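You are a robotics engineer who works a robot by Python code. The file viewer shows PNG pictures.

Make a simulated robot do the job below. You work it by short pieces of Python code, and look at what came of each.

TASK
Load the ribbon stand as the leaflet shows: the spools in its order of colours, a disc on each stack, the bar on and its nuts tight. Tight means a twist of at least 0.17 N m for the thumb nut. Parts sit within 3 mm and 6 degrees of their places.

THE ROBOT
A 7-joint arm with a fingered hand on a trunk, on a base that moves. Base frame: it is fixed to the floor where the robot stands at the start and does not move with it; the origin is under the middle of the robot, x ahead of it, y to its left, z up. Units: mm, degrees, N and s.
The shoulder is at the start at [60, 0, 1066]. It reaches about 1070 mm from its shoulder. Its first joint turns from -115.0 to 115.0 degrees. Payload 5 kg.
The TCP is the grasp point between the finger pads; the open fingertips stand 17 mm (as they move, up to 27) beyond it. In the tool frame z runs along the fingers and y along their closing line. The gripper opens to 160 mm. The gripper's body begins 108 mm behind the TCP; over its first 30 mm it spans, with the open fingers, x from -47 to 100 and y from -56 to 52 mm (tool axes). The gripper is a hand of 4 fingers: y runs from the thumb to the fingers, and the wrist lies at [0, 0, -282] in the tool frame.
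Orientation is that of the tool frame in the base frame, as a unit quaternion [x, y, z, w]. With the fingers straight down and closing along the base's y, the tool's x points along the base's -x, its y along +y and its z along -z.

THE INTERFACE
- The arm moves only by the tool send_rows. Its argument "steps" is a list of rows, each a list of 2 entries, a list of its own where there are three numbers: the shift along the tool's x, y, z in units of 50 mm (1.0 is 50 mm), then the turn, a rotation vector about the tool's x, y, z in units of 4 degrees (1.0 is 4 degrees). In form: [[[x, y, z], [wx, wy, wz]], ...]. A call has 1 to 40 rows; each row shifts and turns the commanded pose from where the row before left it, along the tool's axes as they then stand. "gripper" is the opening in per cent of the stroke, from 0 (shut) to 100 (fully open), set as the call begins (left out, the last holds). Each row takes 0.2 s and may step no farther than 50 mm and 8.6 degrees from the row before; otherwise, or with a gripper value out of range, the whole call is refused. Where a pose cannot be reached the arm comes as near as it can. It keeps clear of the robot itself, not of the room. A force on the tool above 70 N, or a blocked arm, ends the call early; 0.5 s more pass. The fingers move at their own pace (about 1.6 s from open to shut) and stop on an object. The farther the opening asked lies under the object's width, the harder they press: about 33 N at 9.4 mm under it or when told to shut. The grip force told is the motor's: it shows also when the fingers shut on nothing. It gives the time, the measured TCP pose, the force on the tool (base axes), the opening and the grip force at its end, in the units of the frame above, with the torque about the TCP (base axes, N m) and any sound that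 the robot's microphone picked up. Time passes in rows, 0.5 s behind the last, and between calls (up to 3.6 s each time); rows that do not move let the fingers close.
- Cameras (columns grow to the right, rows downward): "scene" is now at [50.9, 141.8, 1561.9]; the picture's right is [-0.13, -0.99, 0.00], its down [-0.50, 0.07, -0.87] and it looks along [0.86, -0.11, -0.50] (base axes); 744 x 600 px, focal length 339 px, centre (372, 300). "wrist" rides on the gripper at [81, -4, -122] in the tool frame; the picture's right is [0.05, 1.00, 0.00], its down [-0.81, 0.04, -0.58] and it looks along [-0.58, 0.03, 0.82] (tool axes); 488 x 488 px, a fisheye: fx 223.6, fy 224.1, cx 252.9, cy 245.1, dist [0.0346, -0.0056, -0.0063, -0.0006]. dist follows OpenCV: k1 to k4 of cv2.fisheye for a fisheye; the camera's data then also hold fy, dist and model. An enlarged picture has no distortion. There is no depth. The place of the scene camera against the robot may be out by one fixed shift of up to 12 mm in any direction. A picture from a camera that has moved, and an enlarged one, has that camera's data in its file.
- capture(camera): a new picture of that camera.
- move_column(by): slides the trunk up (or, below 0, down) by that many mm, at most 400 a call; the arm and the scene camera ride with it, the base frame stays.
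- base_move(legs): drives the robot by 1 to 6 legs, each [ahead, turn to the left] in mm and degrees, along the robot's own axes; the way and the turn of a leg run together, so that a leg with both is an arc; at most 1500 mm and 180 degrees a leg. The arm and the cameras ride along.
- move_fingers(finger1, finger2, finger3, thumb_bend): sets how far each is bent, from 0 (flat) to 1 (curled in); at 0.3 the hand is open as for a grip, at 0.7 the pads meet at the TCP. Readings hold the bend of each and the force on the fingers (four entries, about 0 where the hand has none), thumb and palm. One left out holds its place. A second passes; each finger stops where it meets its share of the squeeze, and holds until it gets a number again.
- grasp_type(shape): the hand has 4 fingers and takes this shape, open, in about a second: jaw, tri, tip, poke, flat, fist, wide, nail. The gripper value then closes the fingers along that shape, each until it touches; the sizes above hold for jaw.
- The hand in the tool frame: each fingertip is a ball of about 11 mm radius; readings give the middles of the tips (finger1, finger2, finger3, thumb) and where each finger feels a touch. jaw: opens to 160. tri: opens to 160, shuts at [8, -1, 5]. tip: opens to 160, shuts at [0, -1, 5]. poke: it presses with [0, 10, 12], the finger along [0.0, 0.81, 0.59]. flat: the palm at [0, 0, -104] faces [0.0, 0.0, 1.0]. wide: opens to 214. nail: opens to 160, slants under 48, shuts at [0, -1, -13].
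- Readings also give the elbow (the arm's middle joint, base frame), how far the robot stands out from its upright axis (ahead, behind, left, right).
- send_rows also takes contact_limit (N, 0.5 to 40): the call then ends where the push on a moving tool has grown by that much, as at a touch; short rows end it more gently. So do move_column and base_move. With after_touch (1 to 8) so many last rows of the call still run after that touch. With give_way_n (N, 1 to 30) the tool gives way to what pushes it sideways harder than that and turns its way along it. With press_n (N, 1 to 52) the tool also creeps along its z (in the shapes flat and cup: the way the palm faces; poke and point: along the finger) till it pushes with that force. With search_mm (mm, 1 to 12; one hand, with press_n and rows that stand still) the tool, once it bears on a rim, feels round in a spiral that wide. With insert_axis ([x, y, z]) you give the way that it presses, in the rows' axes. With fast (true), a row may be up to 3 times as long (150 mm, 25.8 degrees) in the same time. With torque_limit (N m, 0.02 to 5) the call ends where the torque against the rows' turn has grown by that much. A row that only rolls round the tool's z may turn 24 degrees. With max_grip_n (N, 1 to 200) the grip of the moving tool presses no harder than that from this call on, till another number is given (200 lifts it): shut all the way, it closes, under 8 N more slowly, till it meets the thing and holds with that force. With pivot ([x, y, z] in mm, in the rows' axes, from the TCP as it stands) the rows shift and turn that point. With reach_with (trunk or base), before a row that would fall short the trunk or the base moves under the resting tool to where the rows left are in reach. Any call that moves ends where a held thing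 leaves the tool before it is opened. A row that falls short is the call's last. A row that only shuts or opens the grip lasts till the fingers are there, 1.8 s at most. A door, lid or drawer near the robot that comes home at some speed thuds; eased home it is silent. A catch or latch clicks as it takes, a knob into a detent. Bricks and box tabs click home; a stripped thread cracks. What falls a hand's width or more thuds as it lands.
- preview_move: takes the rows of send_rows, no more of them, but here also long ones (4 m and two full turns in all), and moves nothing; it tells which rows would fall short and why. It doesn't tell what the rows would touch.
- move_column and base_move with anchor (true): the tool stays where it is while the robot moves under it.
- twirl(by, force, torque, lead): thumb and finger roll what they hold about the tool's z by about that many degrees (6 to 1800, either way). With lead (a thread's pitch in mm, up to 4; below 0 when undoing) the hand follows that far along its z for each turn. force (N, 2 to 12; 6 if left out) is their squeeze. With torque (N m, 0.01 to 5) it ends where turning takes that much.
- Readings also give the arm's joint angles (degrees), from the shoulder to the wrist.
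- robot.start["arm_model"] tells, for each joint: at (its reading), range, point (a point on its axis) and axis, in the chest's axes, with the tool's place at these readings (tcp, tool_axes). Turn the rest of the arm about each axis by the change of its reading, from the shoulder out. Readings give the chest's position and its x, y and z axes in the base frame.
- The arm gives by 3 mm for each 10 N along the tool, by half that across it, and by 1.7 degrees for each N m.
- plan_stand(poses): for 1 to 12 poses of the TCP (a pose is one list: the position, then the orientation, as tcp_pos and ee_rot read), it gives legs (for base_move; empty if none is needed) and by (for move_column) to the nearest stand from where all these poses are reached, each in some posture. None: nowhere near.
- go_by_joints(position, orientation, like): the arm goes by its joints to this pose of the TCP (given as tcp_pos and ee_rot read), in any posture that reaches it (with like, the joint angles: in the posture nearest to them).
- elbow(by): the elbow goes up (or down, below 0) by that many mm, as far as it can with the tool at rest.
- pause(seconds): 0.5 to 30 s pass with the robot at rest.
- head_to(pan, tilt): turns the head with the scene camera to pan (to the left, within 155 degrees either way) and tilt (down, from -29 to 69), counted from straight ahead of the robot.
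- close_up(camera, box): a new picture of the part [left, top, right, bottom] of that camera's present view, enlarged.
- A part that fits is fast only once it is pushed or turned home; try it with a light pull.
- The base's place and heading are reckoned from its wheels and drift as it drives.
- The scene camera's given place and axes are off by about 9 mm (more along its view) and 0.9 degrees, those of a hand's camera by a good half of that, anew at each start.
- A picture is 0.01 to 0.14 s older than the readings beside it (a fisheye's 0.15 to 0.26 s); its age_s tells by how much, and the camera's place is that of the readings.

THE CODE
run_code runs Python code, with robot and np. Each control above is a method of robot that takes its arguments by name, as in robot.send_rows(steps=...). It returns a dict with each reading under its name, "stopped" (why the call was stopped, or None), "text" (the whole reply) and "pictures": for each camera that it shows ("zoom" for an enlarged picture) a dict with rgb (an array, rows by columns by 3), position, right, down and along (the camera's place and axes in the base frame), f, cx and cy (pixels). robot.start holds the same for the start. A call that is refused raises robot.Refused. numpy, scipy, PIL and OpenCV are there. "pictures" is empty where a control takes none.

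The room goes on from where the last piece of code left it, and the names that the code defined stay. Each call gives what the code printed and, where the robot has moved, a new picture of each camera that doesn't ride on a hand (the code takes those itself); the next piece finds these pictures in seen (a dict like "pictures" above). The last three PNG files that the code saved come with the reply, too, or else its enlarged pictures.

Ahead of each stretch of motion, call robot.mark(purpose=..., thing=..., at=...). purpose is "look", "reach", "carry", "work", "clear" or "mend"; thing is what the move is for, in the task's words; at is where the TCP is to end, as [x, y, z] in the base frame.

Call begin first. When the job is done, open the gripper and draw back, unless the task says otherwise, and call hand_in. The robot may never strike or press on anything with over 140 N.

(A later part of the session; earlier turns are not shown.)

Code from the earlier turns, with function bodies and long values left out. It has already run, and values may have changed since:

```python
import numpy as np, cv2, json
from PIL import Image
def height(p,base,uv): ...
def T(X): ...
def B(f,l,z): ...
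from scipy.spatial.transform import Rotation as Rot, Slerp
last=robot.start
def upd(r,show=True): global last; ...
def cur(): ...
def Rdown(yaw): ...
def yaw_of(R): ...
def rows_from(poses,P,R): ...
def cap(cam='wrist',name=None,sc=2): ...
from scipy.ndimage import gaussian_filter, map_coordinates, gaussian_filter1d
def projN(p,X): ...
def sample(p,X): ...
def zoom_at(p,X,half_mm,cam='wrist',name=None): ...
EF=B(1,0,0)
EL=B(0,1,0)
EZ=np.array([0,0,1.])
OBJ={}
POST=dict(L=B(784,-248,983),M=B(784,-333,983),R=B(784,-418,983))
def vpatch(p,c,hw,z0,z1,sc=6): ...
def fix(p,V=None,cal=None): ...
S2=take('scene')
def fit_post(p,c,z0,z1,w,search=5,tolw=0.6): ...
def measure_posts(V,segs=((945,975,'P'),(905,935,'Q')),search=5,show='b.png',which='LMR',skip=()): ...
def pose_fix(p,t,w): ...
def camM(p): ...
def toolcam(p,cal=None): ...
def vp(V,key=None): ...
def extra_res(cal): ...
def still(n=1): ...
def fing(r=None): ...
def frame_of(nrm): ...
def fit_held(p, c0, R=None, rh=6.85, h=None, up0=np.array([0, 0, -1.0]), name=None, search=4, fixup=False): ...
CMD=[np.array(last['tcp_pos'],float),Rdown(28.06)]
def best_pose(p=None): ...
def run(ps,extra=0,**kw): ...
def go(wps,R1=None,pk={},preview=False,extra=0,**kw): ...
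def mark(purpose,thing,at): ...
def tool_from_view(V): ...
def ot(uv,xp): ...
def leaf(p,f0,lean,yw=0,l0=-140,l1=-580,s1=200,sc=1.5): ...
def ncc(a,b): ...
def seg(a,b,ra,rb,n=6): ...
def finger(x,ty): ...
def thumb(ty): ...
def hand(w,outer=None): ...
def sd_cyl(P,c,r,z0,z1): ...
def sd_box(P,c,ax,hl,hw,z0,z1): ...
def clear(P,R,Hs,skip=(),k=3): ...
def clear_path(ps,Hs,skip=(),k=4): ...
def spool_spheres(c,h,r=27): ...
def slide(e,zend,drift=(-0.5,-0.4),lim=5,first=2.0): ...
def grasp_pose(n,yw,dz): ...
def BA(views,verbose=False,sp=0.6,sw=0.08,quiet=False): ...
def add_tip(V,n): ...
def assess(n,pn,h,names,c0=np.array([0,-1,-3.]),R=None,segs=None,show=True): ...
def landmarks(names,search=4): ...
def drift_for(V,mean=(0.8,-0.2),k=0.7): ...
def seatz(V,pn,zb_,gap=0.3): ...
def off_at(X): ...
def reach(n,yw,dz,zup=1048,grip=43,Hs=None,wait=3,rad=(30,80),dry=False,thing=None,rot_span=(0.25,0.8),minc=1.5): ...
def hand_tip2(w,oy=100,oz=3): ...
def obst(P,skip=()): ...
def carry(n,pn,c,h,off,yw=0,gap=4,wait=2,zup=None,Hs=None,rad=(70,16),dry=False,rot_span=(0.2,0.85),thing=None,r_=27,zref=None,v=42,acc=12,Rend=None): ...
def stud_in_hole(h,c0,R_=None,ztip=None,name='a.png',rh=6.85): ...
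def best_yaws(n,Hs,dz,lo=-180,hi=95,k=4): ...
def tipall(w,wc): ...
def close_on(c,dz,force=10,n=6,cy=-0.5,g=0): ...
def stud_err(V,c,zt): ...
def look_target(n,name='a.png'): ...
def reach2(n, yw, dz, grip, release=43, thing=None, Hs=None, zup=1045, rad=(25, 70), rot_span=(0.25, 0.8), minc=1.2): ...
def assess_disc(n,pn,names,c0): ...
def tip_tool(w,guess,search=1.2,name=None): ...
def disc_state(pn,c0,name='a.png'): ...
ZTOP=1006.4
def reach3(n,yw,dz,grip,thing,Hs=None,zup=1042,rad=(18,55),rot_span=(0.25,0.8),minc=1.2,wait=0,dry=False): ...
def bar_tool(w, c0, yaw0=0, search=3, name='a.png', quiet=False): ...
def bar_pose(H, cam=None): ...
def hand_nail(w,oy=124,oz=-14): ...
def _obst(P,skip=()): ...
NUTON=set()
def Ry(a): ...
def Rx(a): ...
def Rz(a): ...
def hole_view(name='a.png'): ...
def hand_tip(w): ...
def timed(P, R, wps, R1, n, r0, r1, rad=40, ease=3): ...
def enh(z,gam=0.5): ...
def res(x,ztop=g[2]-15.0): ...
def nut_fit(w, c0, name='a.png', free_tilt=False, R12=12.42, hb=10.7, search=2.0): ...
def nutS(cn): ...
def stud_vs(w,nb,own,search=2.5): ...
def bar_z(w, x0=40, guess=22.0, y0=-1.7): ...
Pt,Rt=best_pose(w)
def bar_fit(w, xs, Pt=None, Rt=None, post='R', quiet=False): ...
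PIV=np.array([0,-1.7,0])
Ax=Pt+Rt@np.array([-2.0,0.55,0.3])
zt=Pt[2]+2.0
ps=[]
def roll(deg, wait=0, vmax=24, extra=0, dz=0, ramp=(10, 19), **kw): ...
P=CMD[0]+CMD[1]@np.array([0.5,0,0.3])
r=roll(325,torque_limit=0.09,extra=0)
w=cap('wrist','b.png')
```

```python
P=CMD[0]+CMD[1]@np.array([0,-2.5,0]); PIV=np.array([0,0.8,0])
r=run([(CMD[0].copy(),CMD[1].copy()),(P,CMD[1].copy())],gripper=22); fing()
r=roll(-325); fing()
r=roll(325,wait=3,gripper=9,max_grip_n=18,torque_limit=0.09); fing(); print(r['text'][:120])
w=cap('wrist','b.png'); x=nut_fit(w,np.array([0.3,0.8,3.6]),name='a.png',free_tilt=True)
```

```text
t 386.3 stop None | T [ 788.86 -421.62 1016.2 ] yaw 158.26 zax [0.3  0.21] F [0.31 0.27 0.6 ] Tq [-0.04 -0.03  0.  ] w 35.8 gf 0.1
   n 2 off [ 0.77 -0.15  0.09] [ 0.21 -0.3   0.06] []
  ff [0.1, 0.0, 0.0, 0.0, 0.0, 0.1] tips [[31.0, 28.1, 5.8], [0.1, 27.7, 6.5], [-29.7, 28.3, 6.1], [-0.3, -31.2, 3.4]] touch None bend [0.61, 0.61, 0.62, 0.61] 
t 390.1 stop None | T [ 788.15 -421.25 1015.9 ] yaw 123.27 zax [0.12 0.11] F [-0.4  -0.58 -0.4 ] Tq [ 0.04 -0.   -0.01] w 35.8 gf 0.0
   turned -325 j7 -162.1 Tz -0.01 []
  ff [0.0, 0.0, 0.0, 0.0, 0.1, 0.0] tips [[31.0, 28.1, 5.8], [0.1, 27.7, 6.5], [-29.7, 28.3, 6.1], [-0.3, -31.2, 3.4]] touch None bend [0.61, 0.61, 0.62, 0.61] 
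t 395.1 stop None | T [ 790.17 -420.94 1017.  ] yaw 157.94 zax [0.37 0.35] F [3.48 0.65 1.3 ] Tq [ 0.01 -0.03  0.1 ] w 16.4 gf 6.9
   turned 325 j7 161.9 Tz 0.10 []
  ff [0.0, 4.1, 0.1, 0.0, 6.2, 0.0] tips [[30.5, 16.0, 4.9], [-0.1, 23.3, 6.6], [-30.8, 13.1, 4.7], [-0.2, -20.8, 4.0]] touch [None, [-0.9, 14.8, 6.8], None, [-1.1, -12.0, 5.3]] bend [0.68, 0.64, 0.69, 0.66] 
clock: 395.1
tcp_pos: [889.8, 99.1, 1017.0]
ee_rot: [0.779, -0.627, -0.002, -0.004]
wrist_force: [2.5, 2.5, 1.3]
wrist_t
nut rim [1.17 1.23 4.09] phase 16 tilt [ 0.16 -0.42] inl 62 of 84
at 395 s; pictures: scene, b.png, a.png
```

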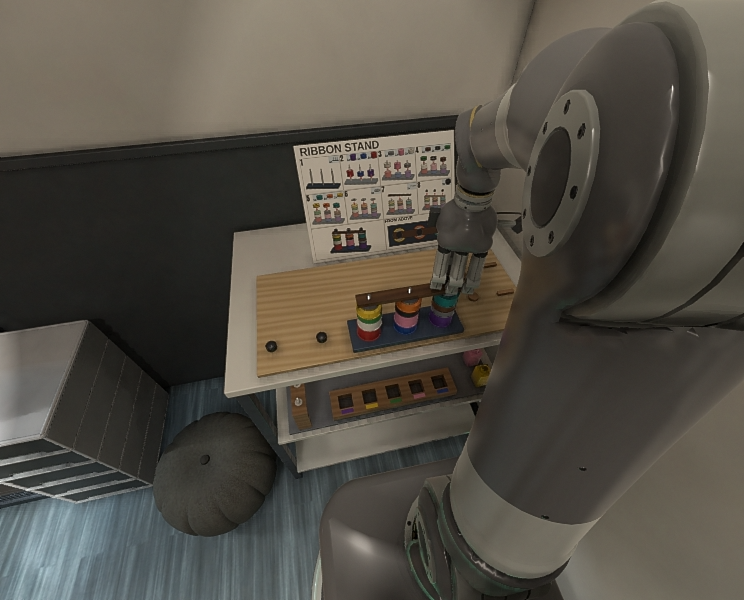

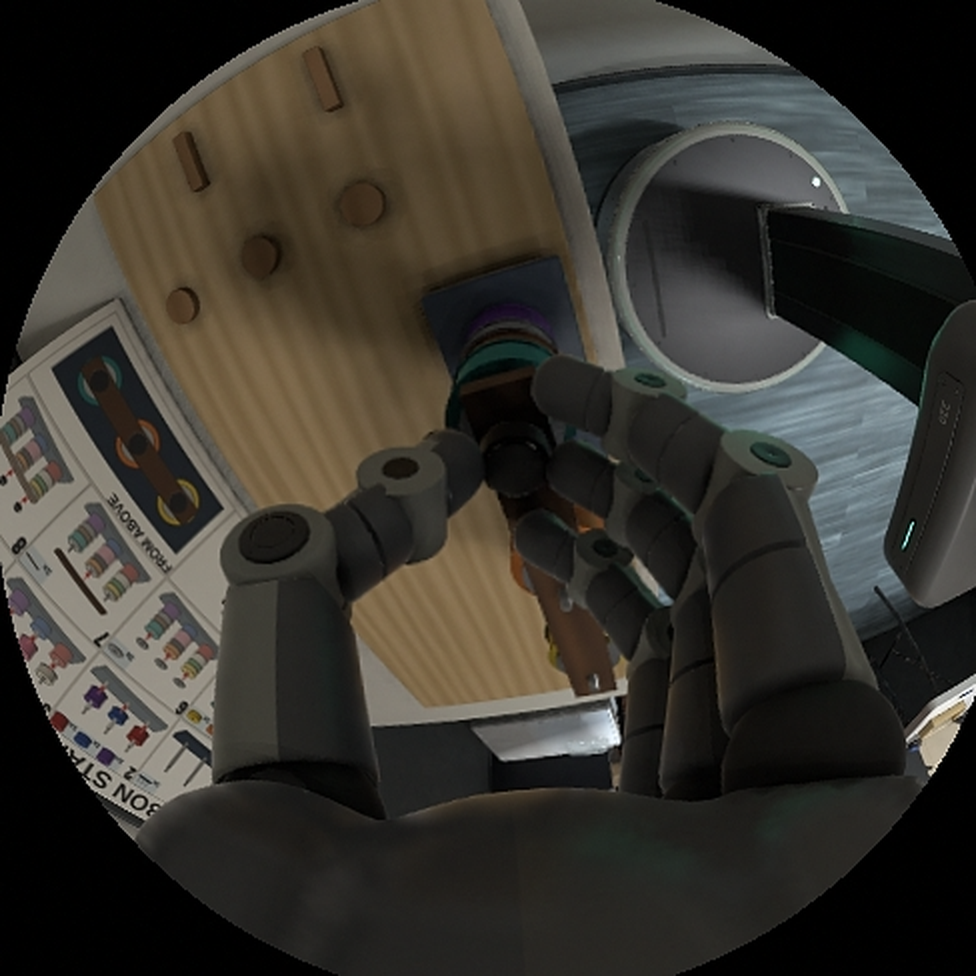

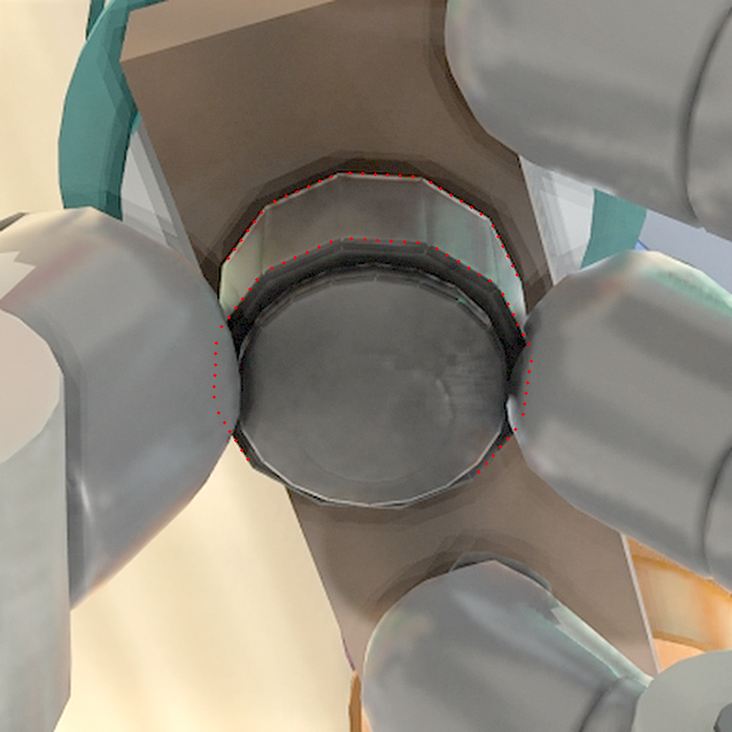

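```python
zb=bar_fit(w,(38,60)); zb=bar_fit(w,(-23,-15))
s=cap('scene'); sf=pose_fix(s,S2['d'][:3],S2['d'][3:])
zs=zoom_at(sf,np.r_[POST['M'][:2],930],150,'scene'); zs=pose_fix(zs,S2['d'][:3],S2['d'][3:]) if np.linalg.norm(zs['position']-s['position'])<2 else zs
im=zs['rgb'].copy()
for X in [np.r_[POST[n][:2],ZTOP] for n in 'LM']+[np.r_[POST['M'][:2],879]+B(a*41,b*130,0) for a in(-1,1) for b in(-1,1)]+[np.r_[OBJ[n]['X'][:2],885.5] for n in('n2',)]:
    u,v=projN(zs,X); cv2.circle(im,(int(u),int(v)),2,(255,0,0),-1)
Image.fromarray(im).resize((1116,900),Image.LANCZOS).save('a.png')
Pt,Rt=best_pose(w)
for n in 'ML':
    g=Rt.T@(np.r_[POST[n][:2],ZTOP]-Pt); cc,q_,im=tip_tool(w,g,3); print(n,T(Rt@(cc-g)),q_)
```

```text
bar width seen 28.72 (mad 0.22) mid 2.14; top at tool z 18.49
bar width seen 25.66 (mad 0.40) mid 1.78; top at tool z 35.26
M [ 3.39 -0.38  0.02] 0.7222222222222222
L [-1.39  2.86  0.01] 0.4166666666666667
at 395 s; pictures: a.png
```

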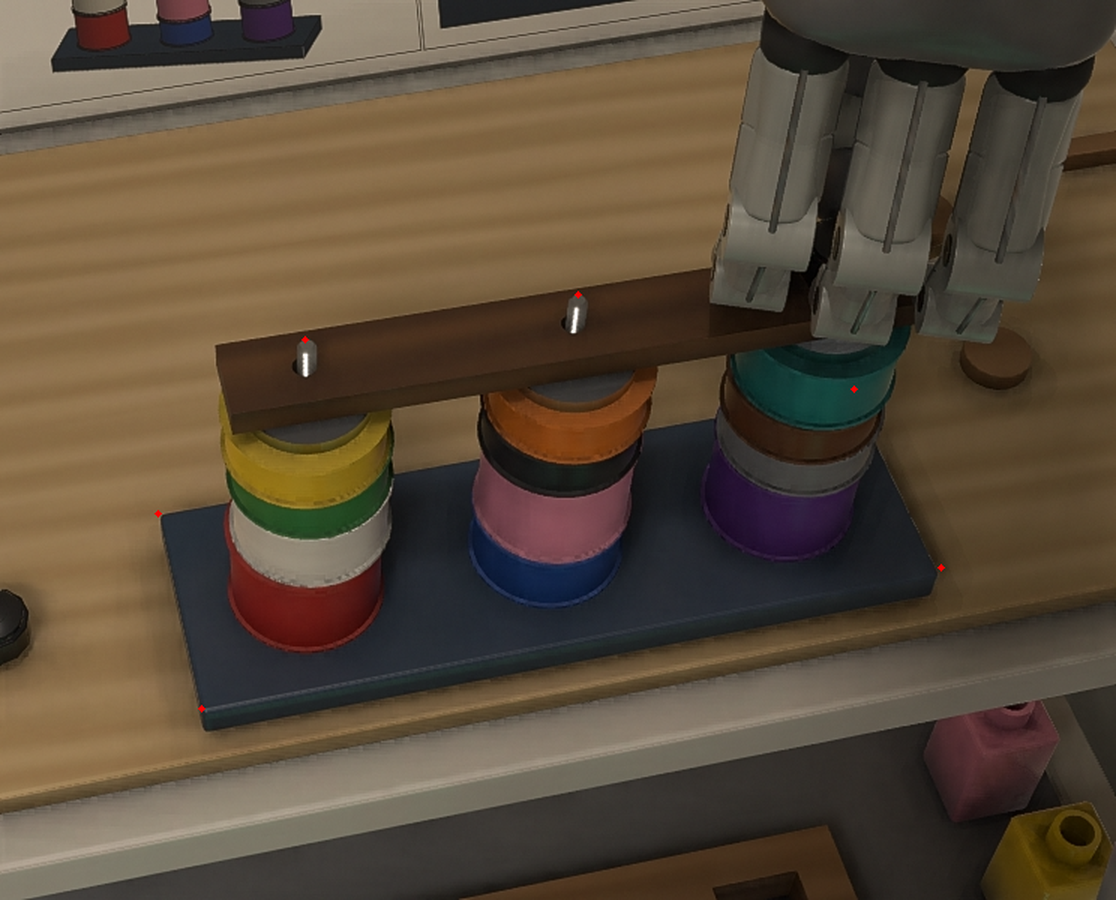

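```python
P=CMD[0]+CMD[1]@np.array([0.6,-2.0,0]); PIV=np.array([0,2.8,0])
r=run([(CMD[0].copy(),CMD[1].copy()),(P,CMD[1].copy())],gripper=23)
r=roll(-45,dz=1.2,vmax=8.5,ramp=(5,))
r=run([(CMD[0].copy(),CMD[1].copy())],extra=4,gripper=0,max_grip_n=33); fing()
w=cap('wrist','b.png'); x=nut_fit(w,np.array([0.3,2.8,2.8]),name='a.png',free_tilt=True)
```

```text
t 396.7 stop None | T [ 790.76 -422.92 1015.2 ] yaw 158.19 zax [0.08 0.14] F [-0.39  0.14 -0.7 ] Tq [0.01 0.02 0.01] w 35.5 gf 0.1
   n 2 off [ 1.04 -0.15 -0.91] [ 0.14 -0.08 -0.01] []
t 398.6 stop None | T [ 789.25 -419.82 1015.5 ] yaw -156.56 zax [-0.06  0.25] F [ 0.57 -1.12 -0.6 ] Tq [ 0.01 -0.01  0.01] w 35.5 gf 0.1
   turned -45 j7 116.8 Tz 0.01 []
t 400.7 stop None | T [ 791.17 -418.59 1014.1 ] yaw -156.70 zax [-0.13  0.34] F [5.29 4.01 1.2 ] Tq [-0.08  0.15  0.01] w 9.3 gf 33.0
   n 5 off [ 1.48  2.03 -0.81] [0.34 0.13 0.1 ] []
  ff [0.1, 15.9, 0.1, 0.0, 21.8, 0.0] tips [[30.0, -5.8, 0.1], [-0.4, 25.7, 6.9], [-29.9, -3.6, 0.3], [-0.2, -15.9, 1.8]] touch [None, [-0.6, 18.6, 6.9], None, [-1.5, -7.3, 3.4]] bend [0.77, 0.62, 0.76, 0.67] 
nut rim [0.01 3.31 1.76] phase 29 tilt [0.53 0.1 ] inl 50 of 90
at 401 s; pictures: scene, b.png, a.png
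```

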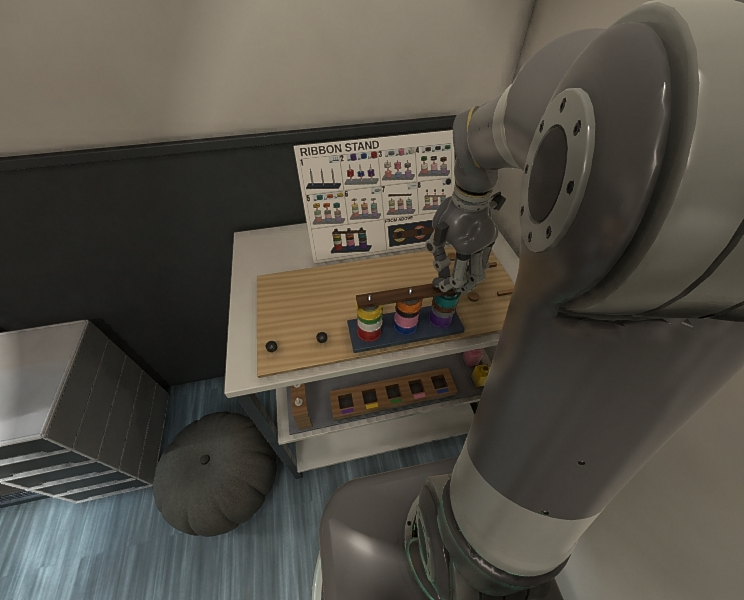

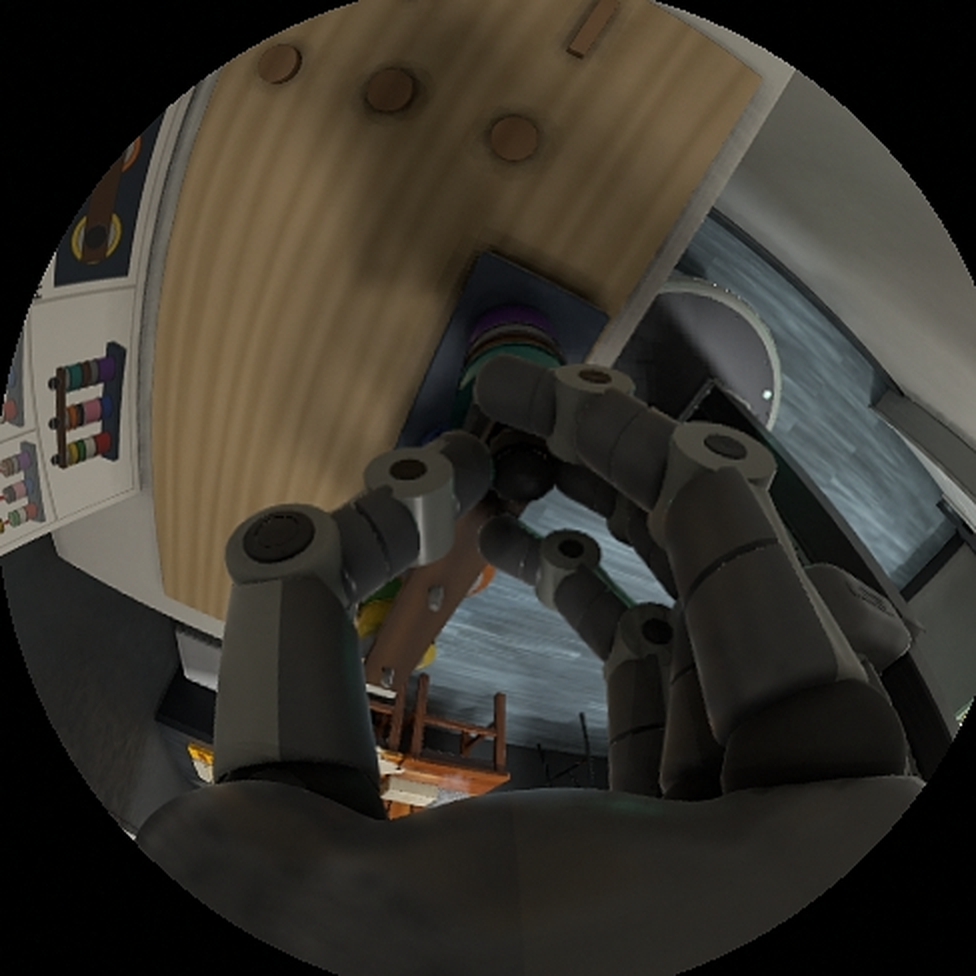

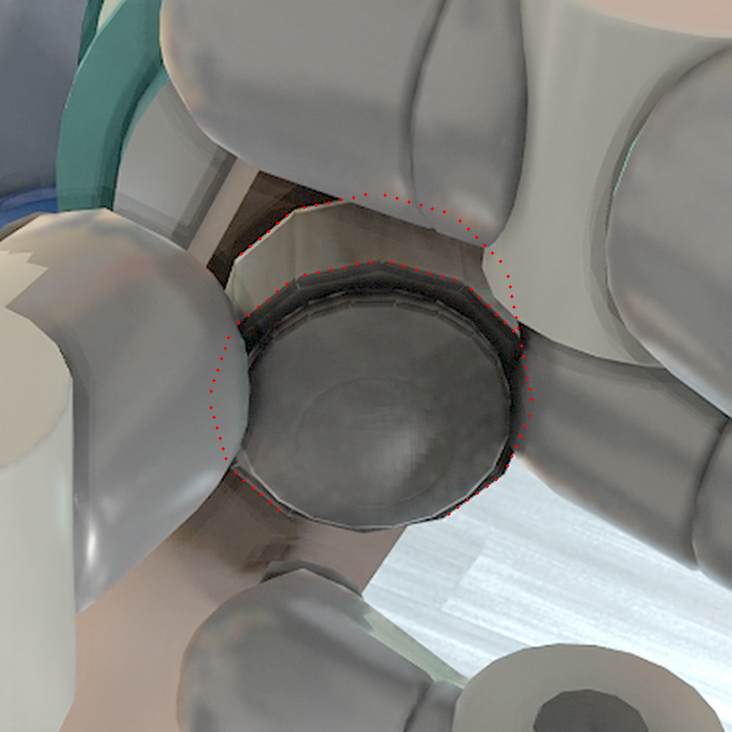

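```python
def stand_pic(name='a.png',half=150):
    s=cap('scene'); sf=pose_fix(s,S2['d'][:3],S2['d'][3:])
    zs=zoom_at(sf,np.r_[POST['M'][:2],930],half,'scene'); zs=pose_fix(zs,S2['d'][:3],S2['d'][3:])
    im=zs['rgb'].copy()
    for X in [np.r_[POST[n][:2],ZTOP] for n in 'LM']+[np.r_[POST['M'][:2],879]+B(a*41,b*130,0) for a in(-1,1) for b in(-1,1)]:
        u,v=projN(zs,X); cv2.circle(im,(int(u),int(v)),2,(255,0,0),-1)
    Image.fromarray(im).resize((1116,900),Image.LANCZOS).save(name); return zs
zs=stand_pic()
```

```text
at 401 s; pictures: a.png
```

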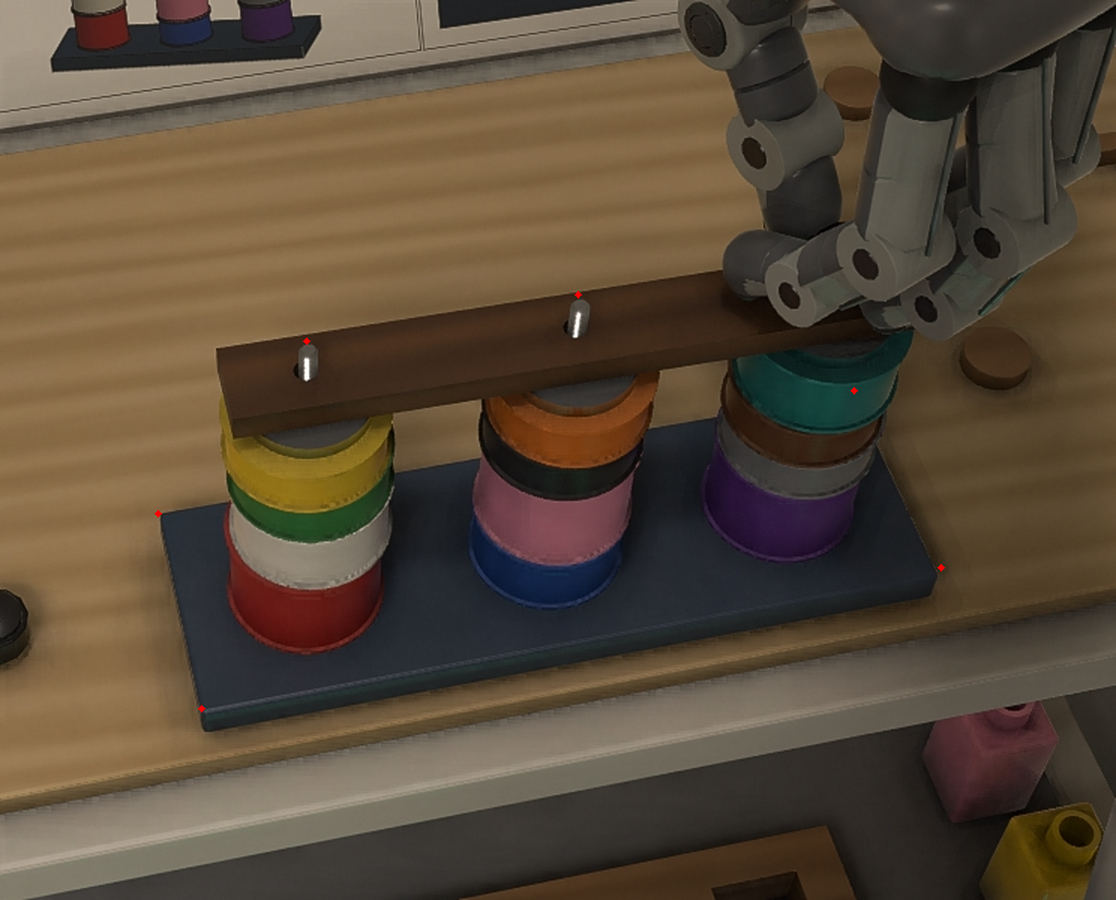

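```python
P=CMD[0]+CMD[1]@np.array([0,-3.3,0])
r=run([(P,CMD[1].copy())],extra=1); fing()
w=cap('wrist'); x=nut_fit(w,np.array([0.0,5.3,2.3]),name='b.png',free_tilt=True); zs=stand_pic()
```

```text
t 401.4 stop None | T [ 794.94 -418.75 1013.9 ] yaw -156.70 zax [-0.22  0.27] F [4.01 1.25 0.  ] Tq [-0.07  0.15 -0.01] w 6.8 gf 32.9
   n 2 off [ 2.21  0.57 -1.01] [0.27 0.22 0.1 ] []
  ff [0.0, 18.7, 0.0, 0.1, 22.4, 0.0] tips [[30.5, -7.8, -1.0], [-0.4, 25.7, 6.9], [-29.6, -5.9, 0.6], [0.6, -16.2, 2.7]] touch [None, [-0.4, 19.9, 8.1], None, [-0.6, -6.0, 3.7]] bend [0.77, 0.62, 0.76, 0.67] 
nut rim [-0.36  5.38  1.57] phase 28 tilt [ 0.13 -0.41] inl 37 of 90
at 401 s; pictures: scene, b.png, a.png
```

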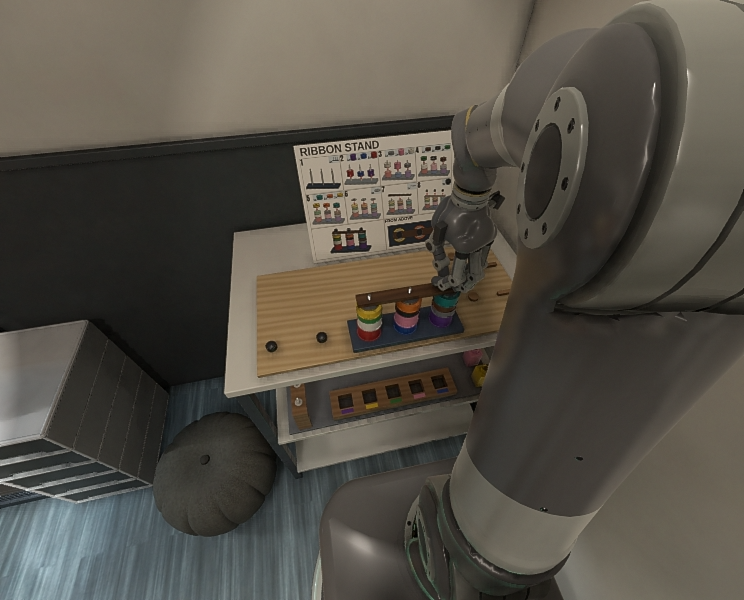

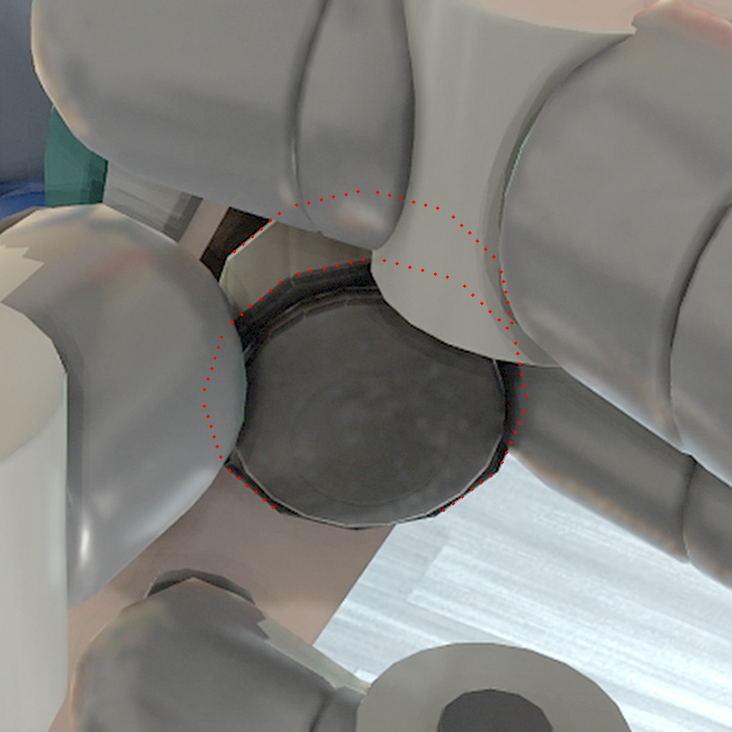

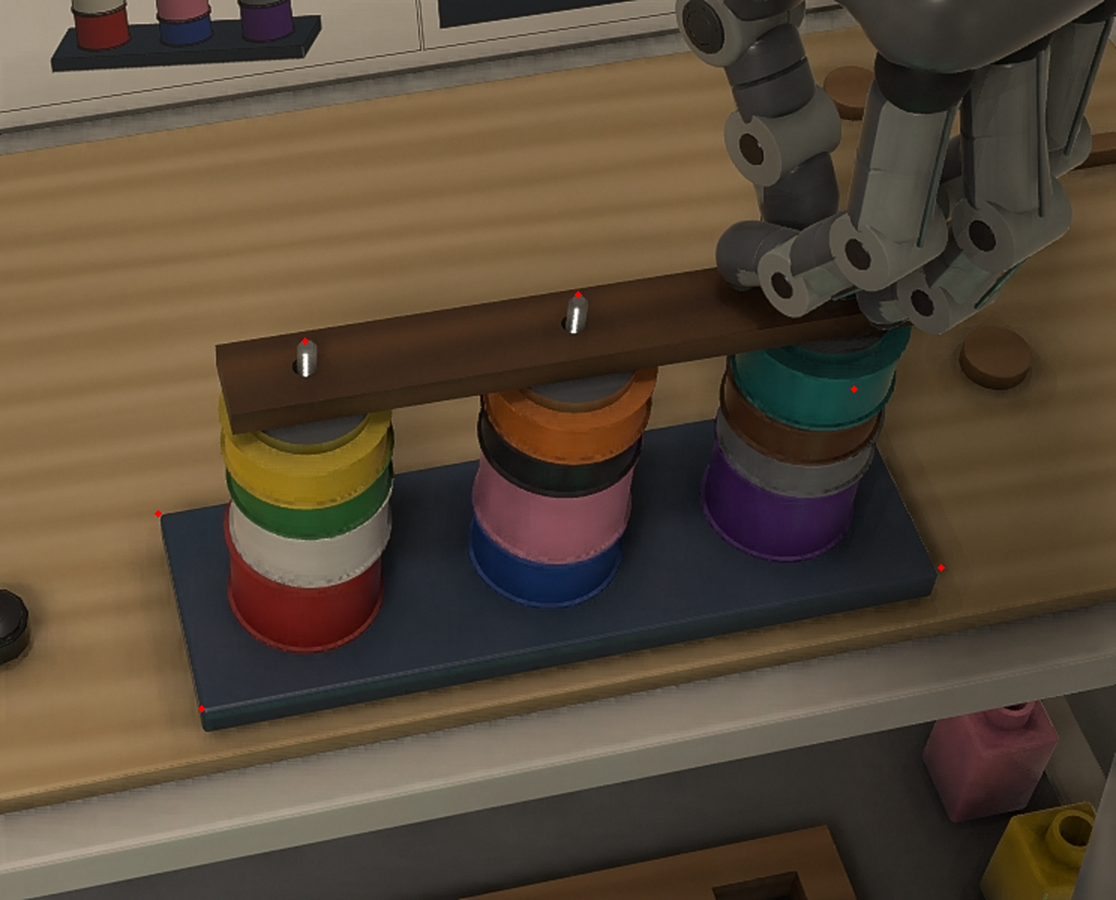

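```python
PIV=np.array([-0.2,5.4,0])
r=roll(42,vmax=3,ramp=(),torque_limit=0.24,dz=0.1); fing(); print(r['text'][:260])
w=cap('wrist'); x=nut_fit(w,np.array([-0.3,5.4,1.7]),name='b.png',free_tilt=True); zs=stand_pic()
```

```text
t 406.7 stop stopped in row 12: the torque grew by the amount asked; the commanded pose is now the measured one | T [ 794.48 -422.8  1012.7 ] yaw 171.33 zax [-0.14  0.32] F [ 1.89  0.64 -0.6 ] Tq [-0.01  0.09  0.19] w 4.8 gf 32.7
   turned 32 j7 148.2 Tz 0.19 []
  ff [0.0, 21.6, 0.0, 0.0, 22.9, 0.0] tips [[29.6, -10.3, -0.5], [-0.4, 25.7, 6.9], [-30.0, -8.0, -0.7], [-0.1, -15.0, 2.6]] touch [None, [0.1, 18.6, 7.0], None, [0.2, -5.9, 4.4]] bend [0.77, 0.62, 0.77, 0.68] 
clock: 406.7
tcp_pos: [894.4, 100.0, 1012.7]
ee_rot: [0.847, -0.532, -0.003, 0.0]
wrist_force: [1.2, 1.6, -0.6]
wrist_torque: [-0.06, 0.07, 0.19]
gripper_width: 4.8
gripper_force: 32.7
shape: jaw
bend: [0.77, 0.62, 0.77, 0.68]
finger forces: [0.0, 21.6, 0.0, 0
nut rim [-2.94  4.83  4.09] phase 21 tilt [-1.08 -0.61] inl 27 of 84
at 407 s; pictures: scene, b.png, a.png
```

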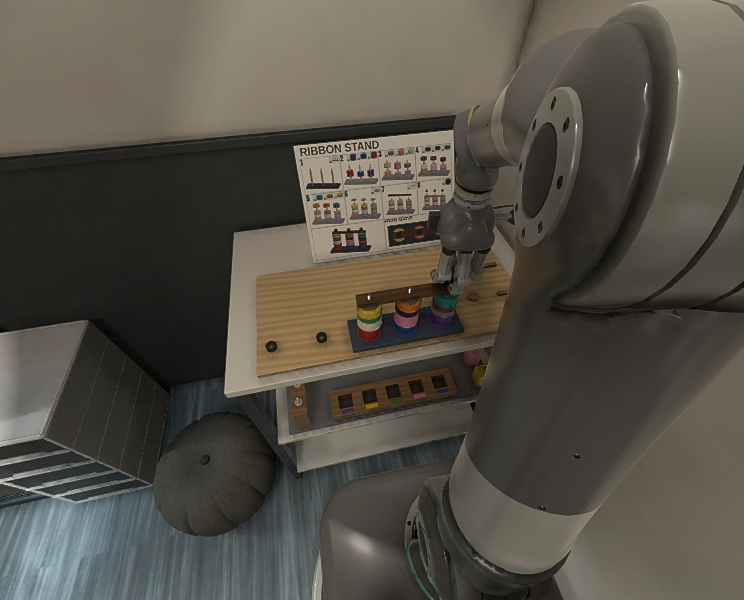

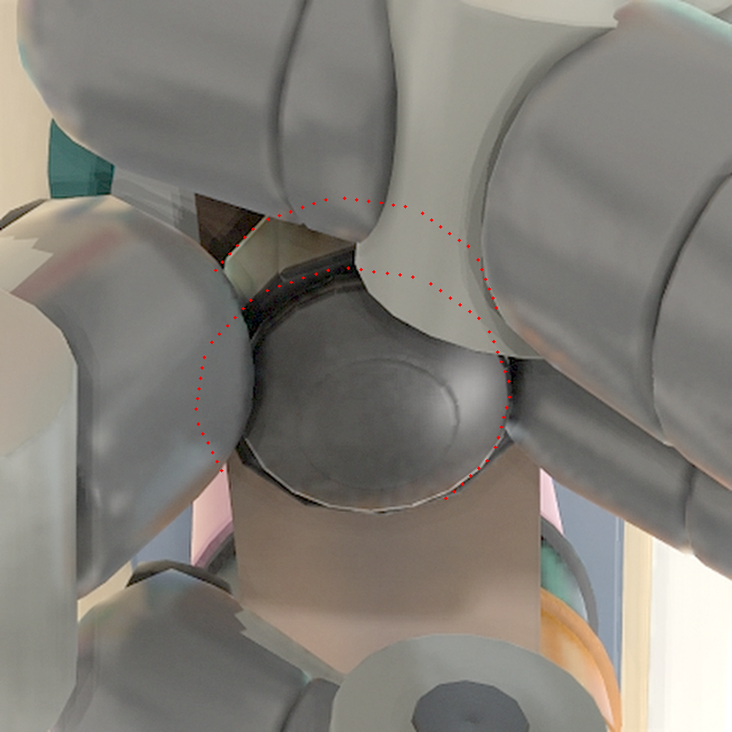

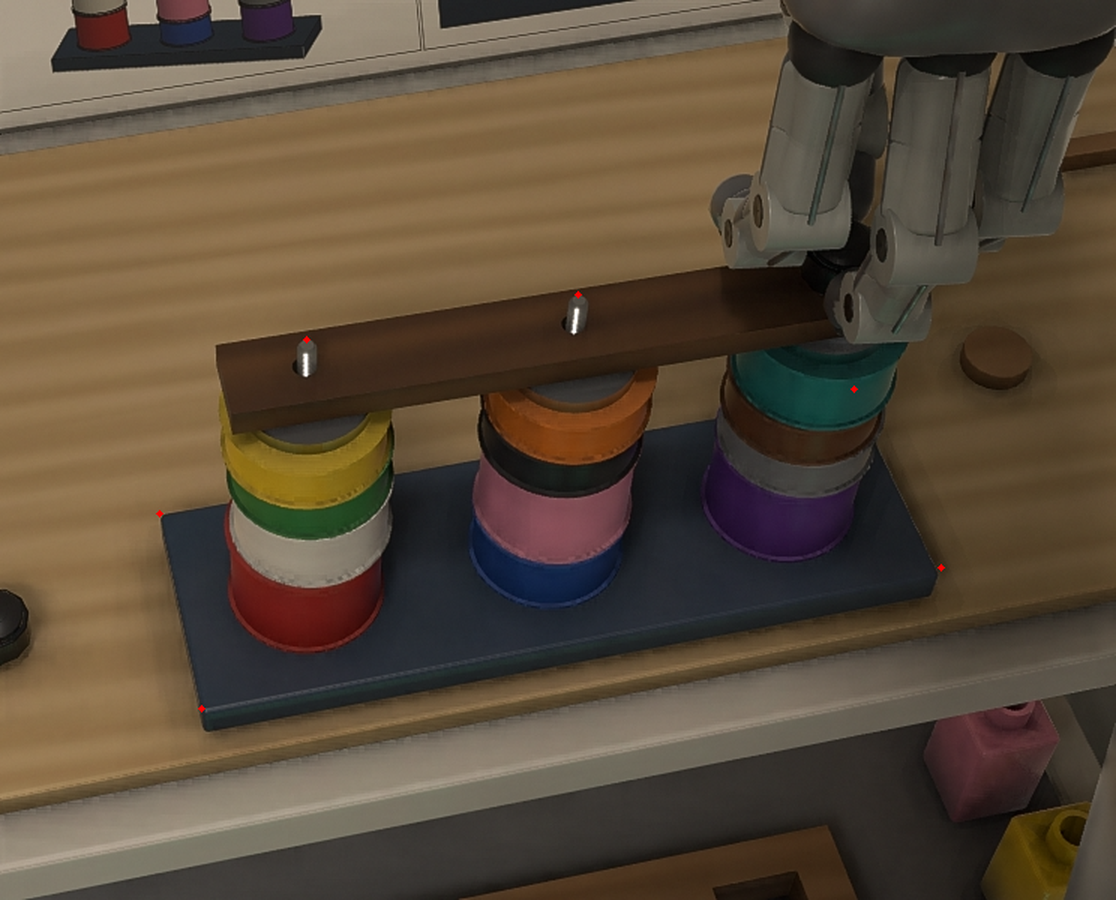

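```python
Pn,Rn=cur(); CMD[0]=Pn.copy(); CMD[1]=Rdown(yaw_of(Rn))
r=roll(6,vmax=2,ramp=(),torque_limit=0.11,extra=1); fing(); print(r['text'][:200])
w=cap('wrist'); z=toolcam(zoom_at(toolcam(w),[-0.3,5.4,4.7],17)); Image.fromarray(enh(z)).resize((732,732),Image.LANCZOS).save('b.png')
```

```text
t 407.7 stop None | T [ 793.61 -423.17 1014.2 ] yaw 165.64 zax [0.07 0.15] F [ 1.44 -2.68  1.4 ] Tq [-0.03  0.08  0.19] w 4.5 gf 32.6
   turned 6 j7 154.0 Tz 0.19 []
  ff [0.1, 21.6, 0.0, 0.1, 21.9, 0.0] tips [[29.6, -10.3, -0.5], [-0.1, 26.5, 7.2], [-30.0, -8.0, -0.7], [-0.1, -15.0, 2.6]] touch [None, [-0.5, 19.1, 6.7], None, [-1.2, -5.0, 4.5]] bend [0.78, 0.62, 0.77, 0.68] 
clock: 407.7
tcp_pos: [893.9, 99.2, 1014.2]
ee_rot: [0.819, -0.573, -0.001, -0.001]
wrist_force: [2.7, -1.4, 1.4]
wrist_torque: [-0.07, 0.05, 0.19]
gripper_width: 4.5
gripper_force: 32.6
shape: jaw
be
at 408 s; pictures: scene, b.png
```

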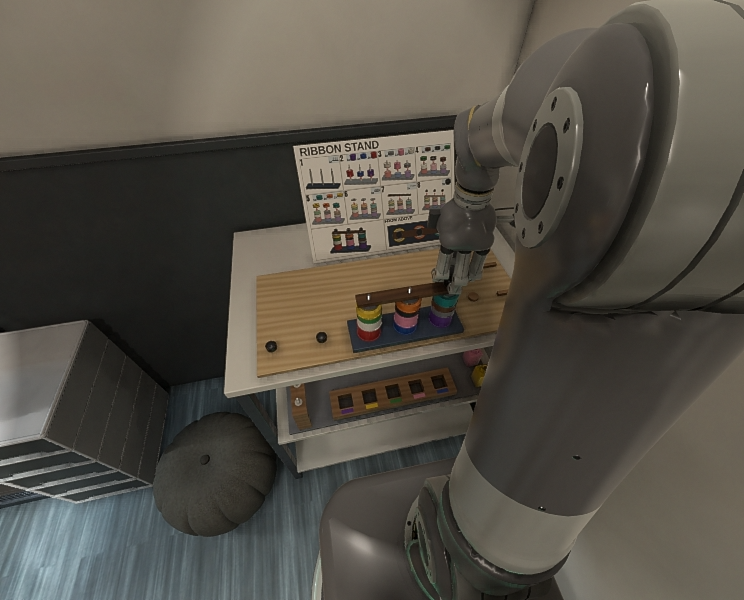

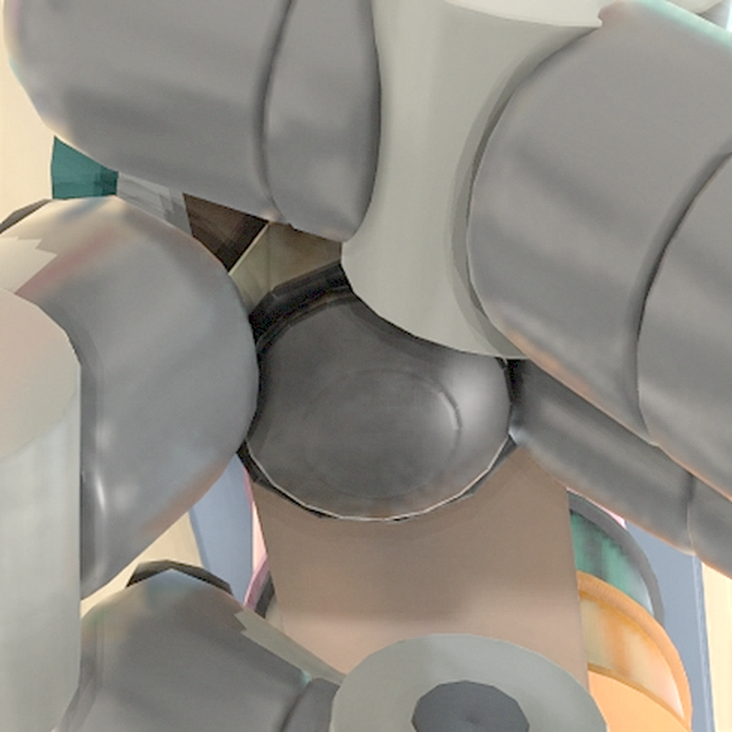

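```python
r=roll(11,vmax=2.75,ramp=(),torque_limit=0.13,dz=-0.3); fing(); print(r['text'][:200])
def nut_torque(r=None):
    r=r or last; R=Rot.from_quat(r['ee_rot']).as_matrix(); return (np.array(r['wrist_torque'])-np.cross(R@PIV/1000,r['wrist_force']))[2]
print('nut torque %.3f'%nut_torque())
w=cap('wrist'); z=toolcam(zoom_at(toolcam(w),[-0.3,5.4,4.7],17)); Image.fromarray(enh(z)).resize((732,732),Image.LANCZOS).save('b.png'); zs=stand_pic()
```

```text
t 409.4 stop stopped in row 4: the torque grew by the amount asked; the commanded pose is now the measured one | T [ 793.83 -426.23 1015.2 ] yaw 156.15 zax [-0.17  0.19] F [ 0.45 -2.   -0.2 ] Tq [0.   0.04 0.25] w 3.0 gf 33.2
   turned 9 j7 162.9 Tz 0.25 []
  ff [0.0, 22.6, 0.0, 0.1, 21.5, 0.0] tips [[29.8, -10.4, -1.8], [-0.1, 26.5, 7.2], [-29.9, -9.6, -1.5], [-0.5, -14.3, 3.0]] touch [None, [-1.1, 19.7, 7.0], None, [-1.5, -4.5, 4.4]] bend [0.78, 0.62, 0.77, 0.68] 
clock: 409.4
tcp_pos: [895.8, 96.8, 1015.2]
ee_rot: [0.769, -0.639, -0.002, 0.001]
wrist_force: [1.5, -1.4, -0.2]
wrist_torque: [-0.02, 0.03, 0.25]
gripper_width: 3.0
gripper_force: 33.2
shape: jaw
be
nut torque 0.241
at 409 s; pictures: scene, b.png, a.png
```

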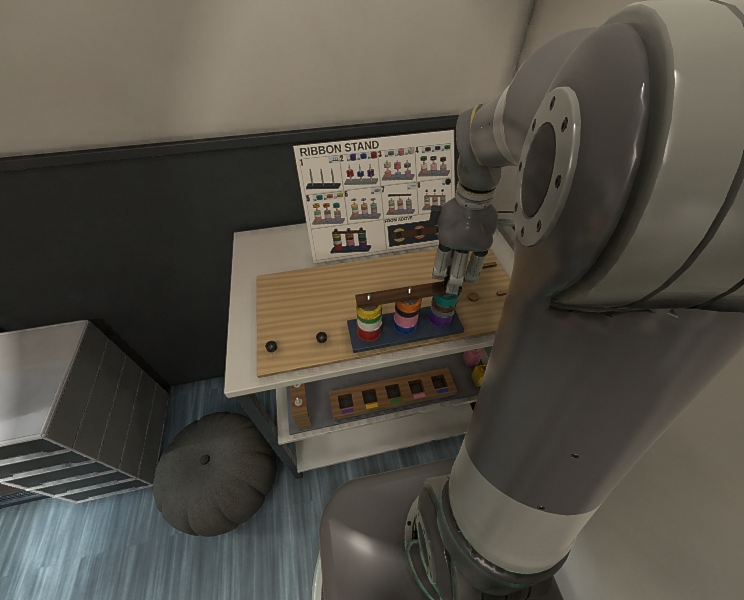

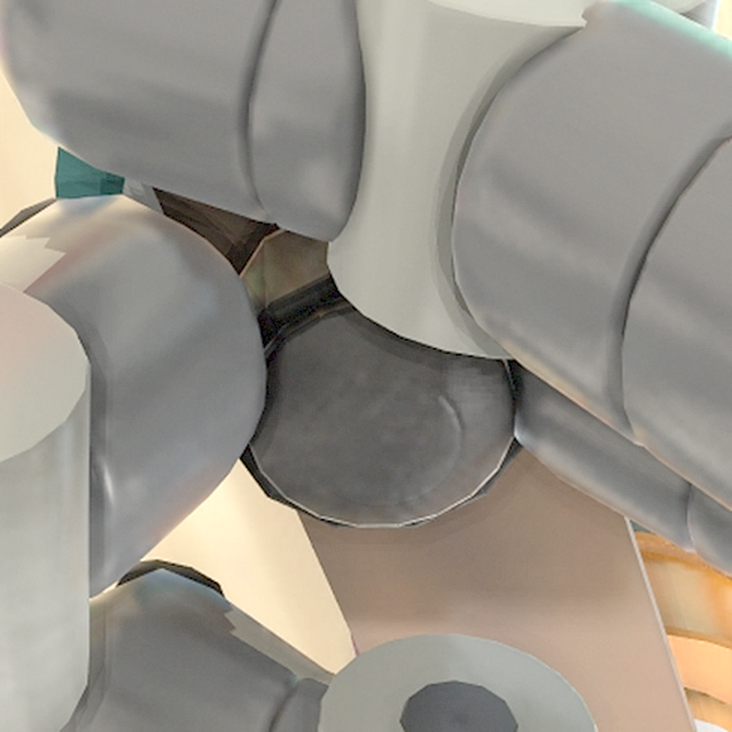

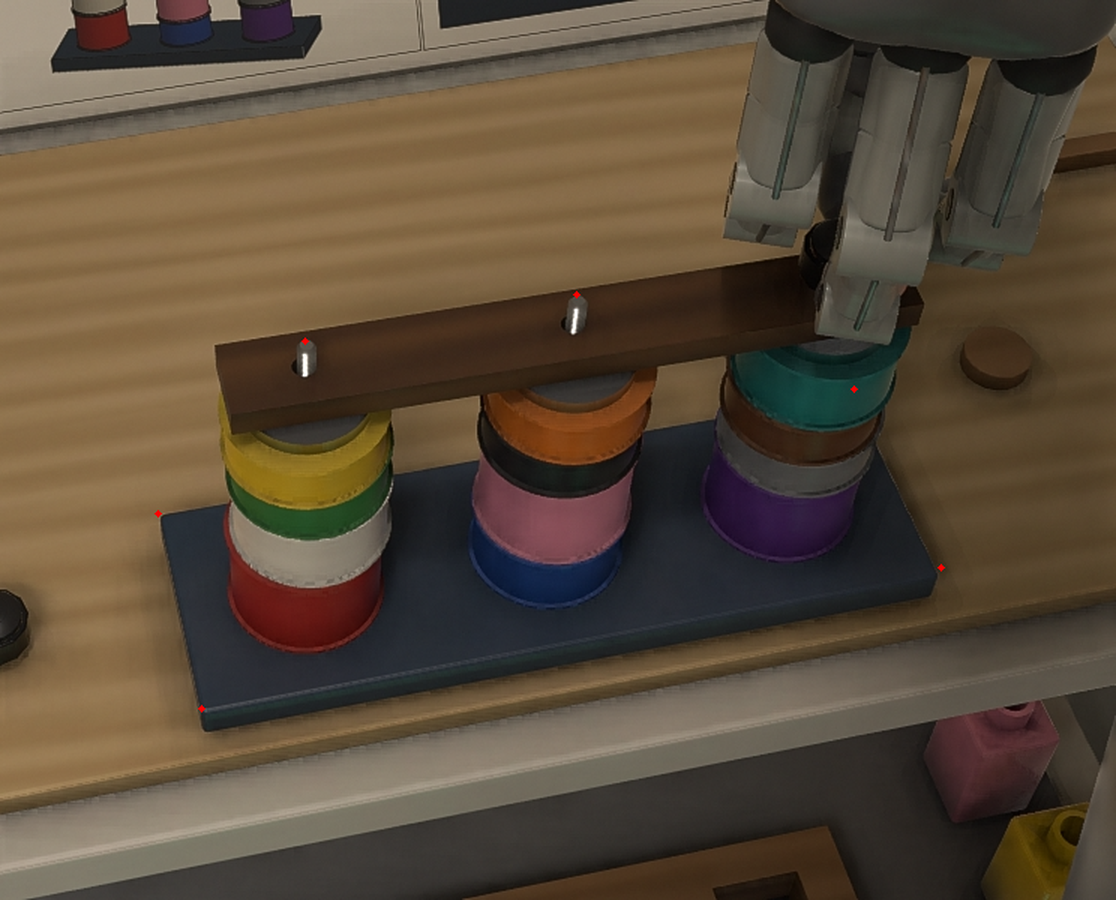

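```python
NUTON.add('R'); Pn,Rn=cur(); CMD[0]=Pn.copy(); CMD[1]=Rdown(yaw_of(Rn)); y0=yaw_of(Rn)-360
mark('clear','thumb nut on the right post',Pn+[0,0,35])
r=run([(CMD[0].copy(),CMD[1].copy())],extra=1,gripper=28); fing()
w=cap('wrist','b.png'); x=nut_fit(w,np.array([0,6,2.5]),name='a.png',free_tilt=True,search=3); zb=bar_fit(w,(38,60))
def yawpath(P,wps,y0,y1,n,r0,r1,rad,ease=2.5):
    ps=timed(P,np.eye(3),wps,np.eye(3),n,0,1,rad=rad,ease=ease); out=[]
    k=np.arange(1,n+1); pr=np.clip(np.minimum(k-r0,r1+1-k)/1.6,0,1); f=np.cumsum(pr)/pr.sum()
    return [(p,Rdown(y0+(y1-y0)*u)) for (p,_),u in zip(ps,f)]
X=OBJ['n2']['X']; G=np.r_[X[:2],863.6+18.6]-Rdown(0)[:,1]*0.8-B(1.3,0.6,0); U=G+[0,0,6]; P=CMD[0]
ps=yawpath(P,[np.r_[P[:2],1060],np.r_[G[:2],1060],U],y0,0,17,2,12,[30,70])
print([tuple(int(x) for x in T(p))+(int(yaw_of(r_)),) for p,r_ in ps])
print(clear_path(ps[1:],hand(45),('board',),6)); print(robot.preview_move(steps=rows_from(ps,*CMD))['text'][:100])
```

```text
t 410.9 stop None | T [ 793.75 -425.81 1015.1 ] yaw 155.67 zax [-0.06  0.22] F [0.03 0.58 0.1 ] Tq [-0.04  0.01 -0.01] w 45.6 gf 0.0
   n 2 off [-0.08  0.42 -0.1 ] [ 0.22  0.06 -0.48] []
  ff [0.1, 0.1, 0.0, 0.0, 0.1, 0.0] tips [[30.1, 32.5, 6.3], [0.2, 34.6, 6.2], [-29.3, 32.1, 6.3], [-0.1, -34.6, 4.6]] touch None bend [0.59, 0.58, 0.59, 0.59] 
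nut rim [-1.64  6.57  2.66] phase 10 tilt [0.31 0.07] inl 75 of 84
bar width seen 31.26 (mad 0.48) mid -0.17; top at tool z 5.52
[(793, -426, 1025, 156), (793, -421, 1047, 156), (794, -395, 1059, 169), (794, -365, 1060, -168), (794, -334, 1060, -146), (794, -304, 1060, -123), (795, -273, 1060, -101), (795, -243, 1060, -79), (795, -213, 1059, -57), (795, -183, 1055, -35), (796, -157, 1039, -13), (796, -145, 1012, 0), (796, -142, 982, 0), (796, -142, 952, 0), (796, -142, 921, 0), (796, -142, 898, 0), (796, -142, 888, 0)]
[(2.3, 'nutR'), (7.9, 'n2'), (14.3, 'baron'), (15.2, 'postR'), (21.6, 'base'), (25.1, 'stackR')]
every row is in reach
fingertips at the last pose, as now bent (base frame): [[747.0, 377.0, 883.0],
at 411 s; pictures: scene, b.png, a.png
```

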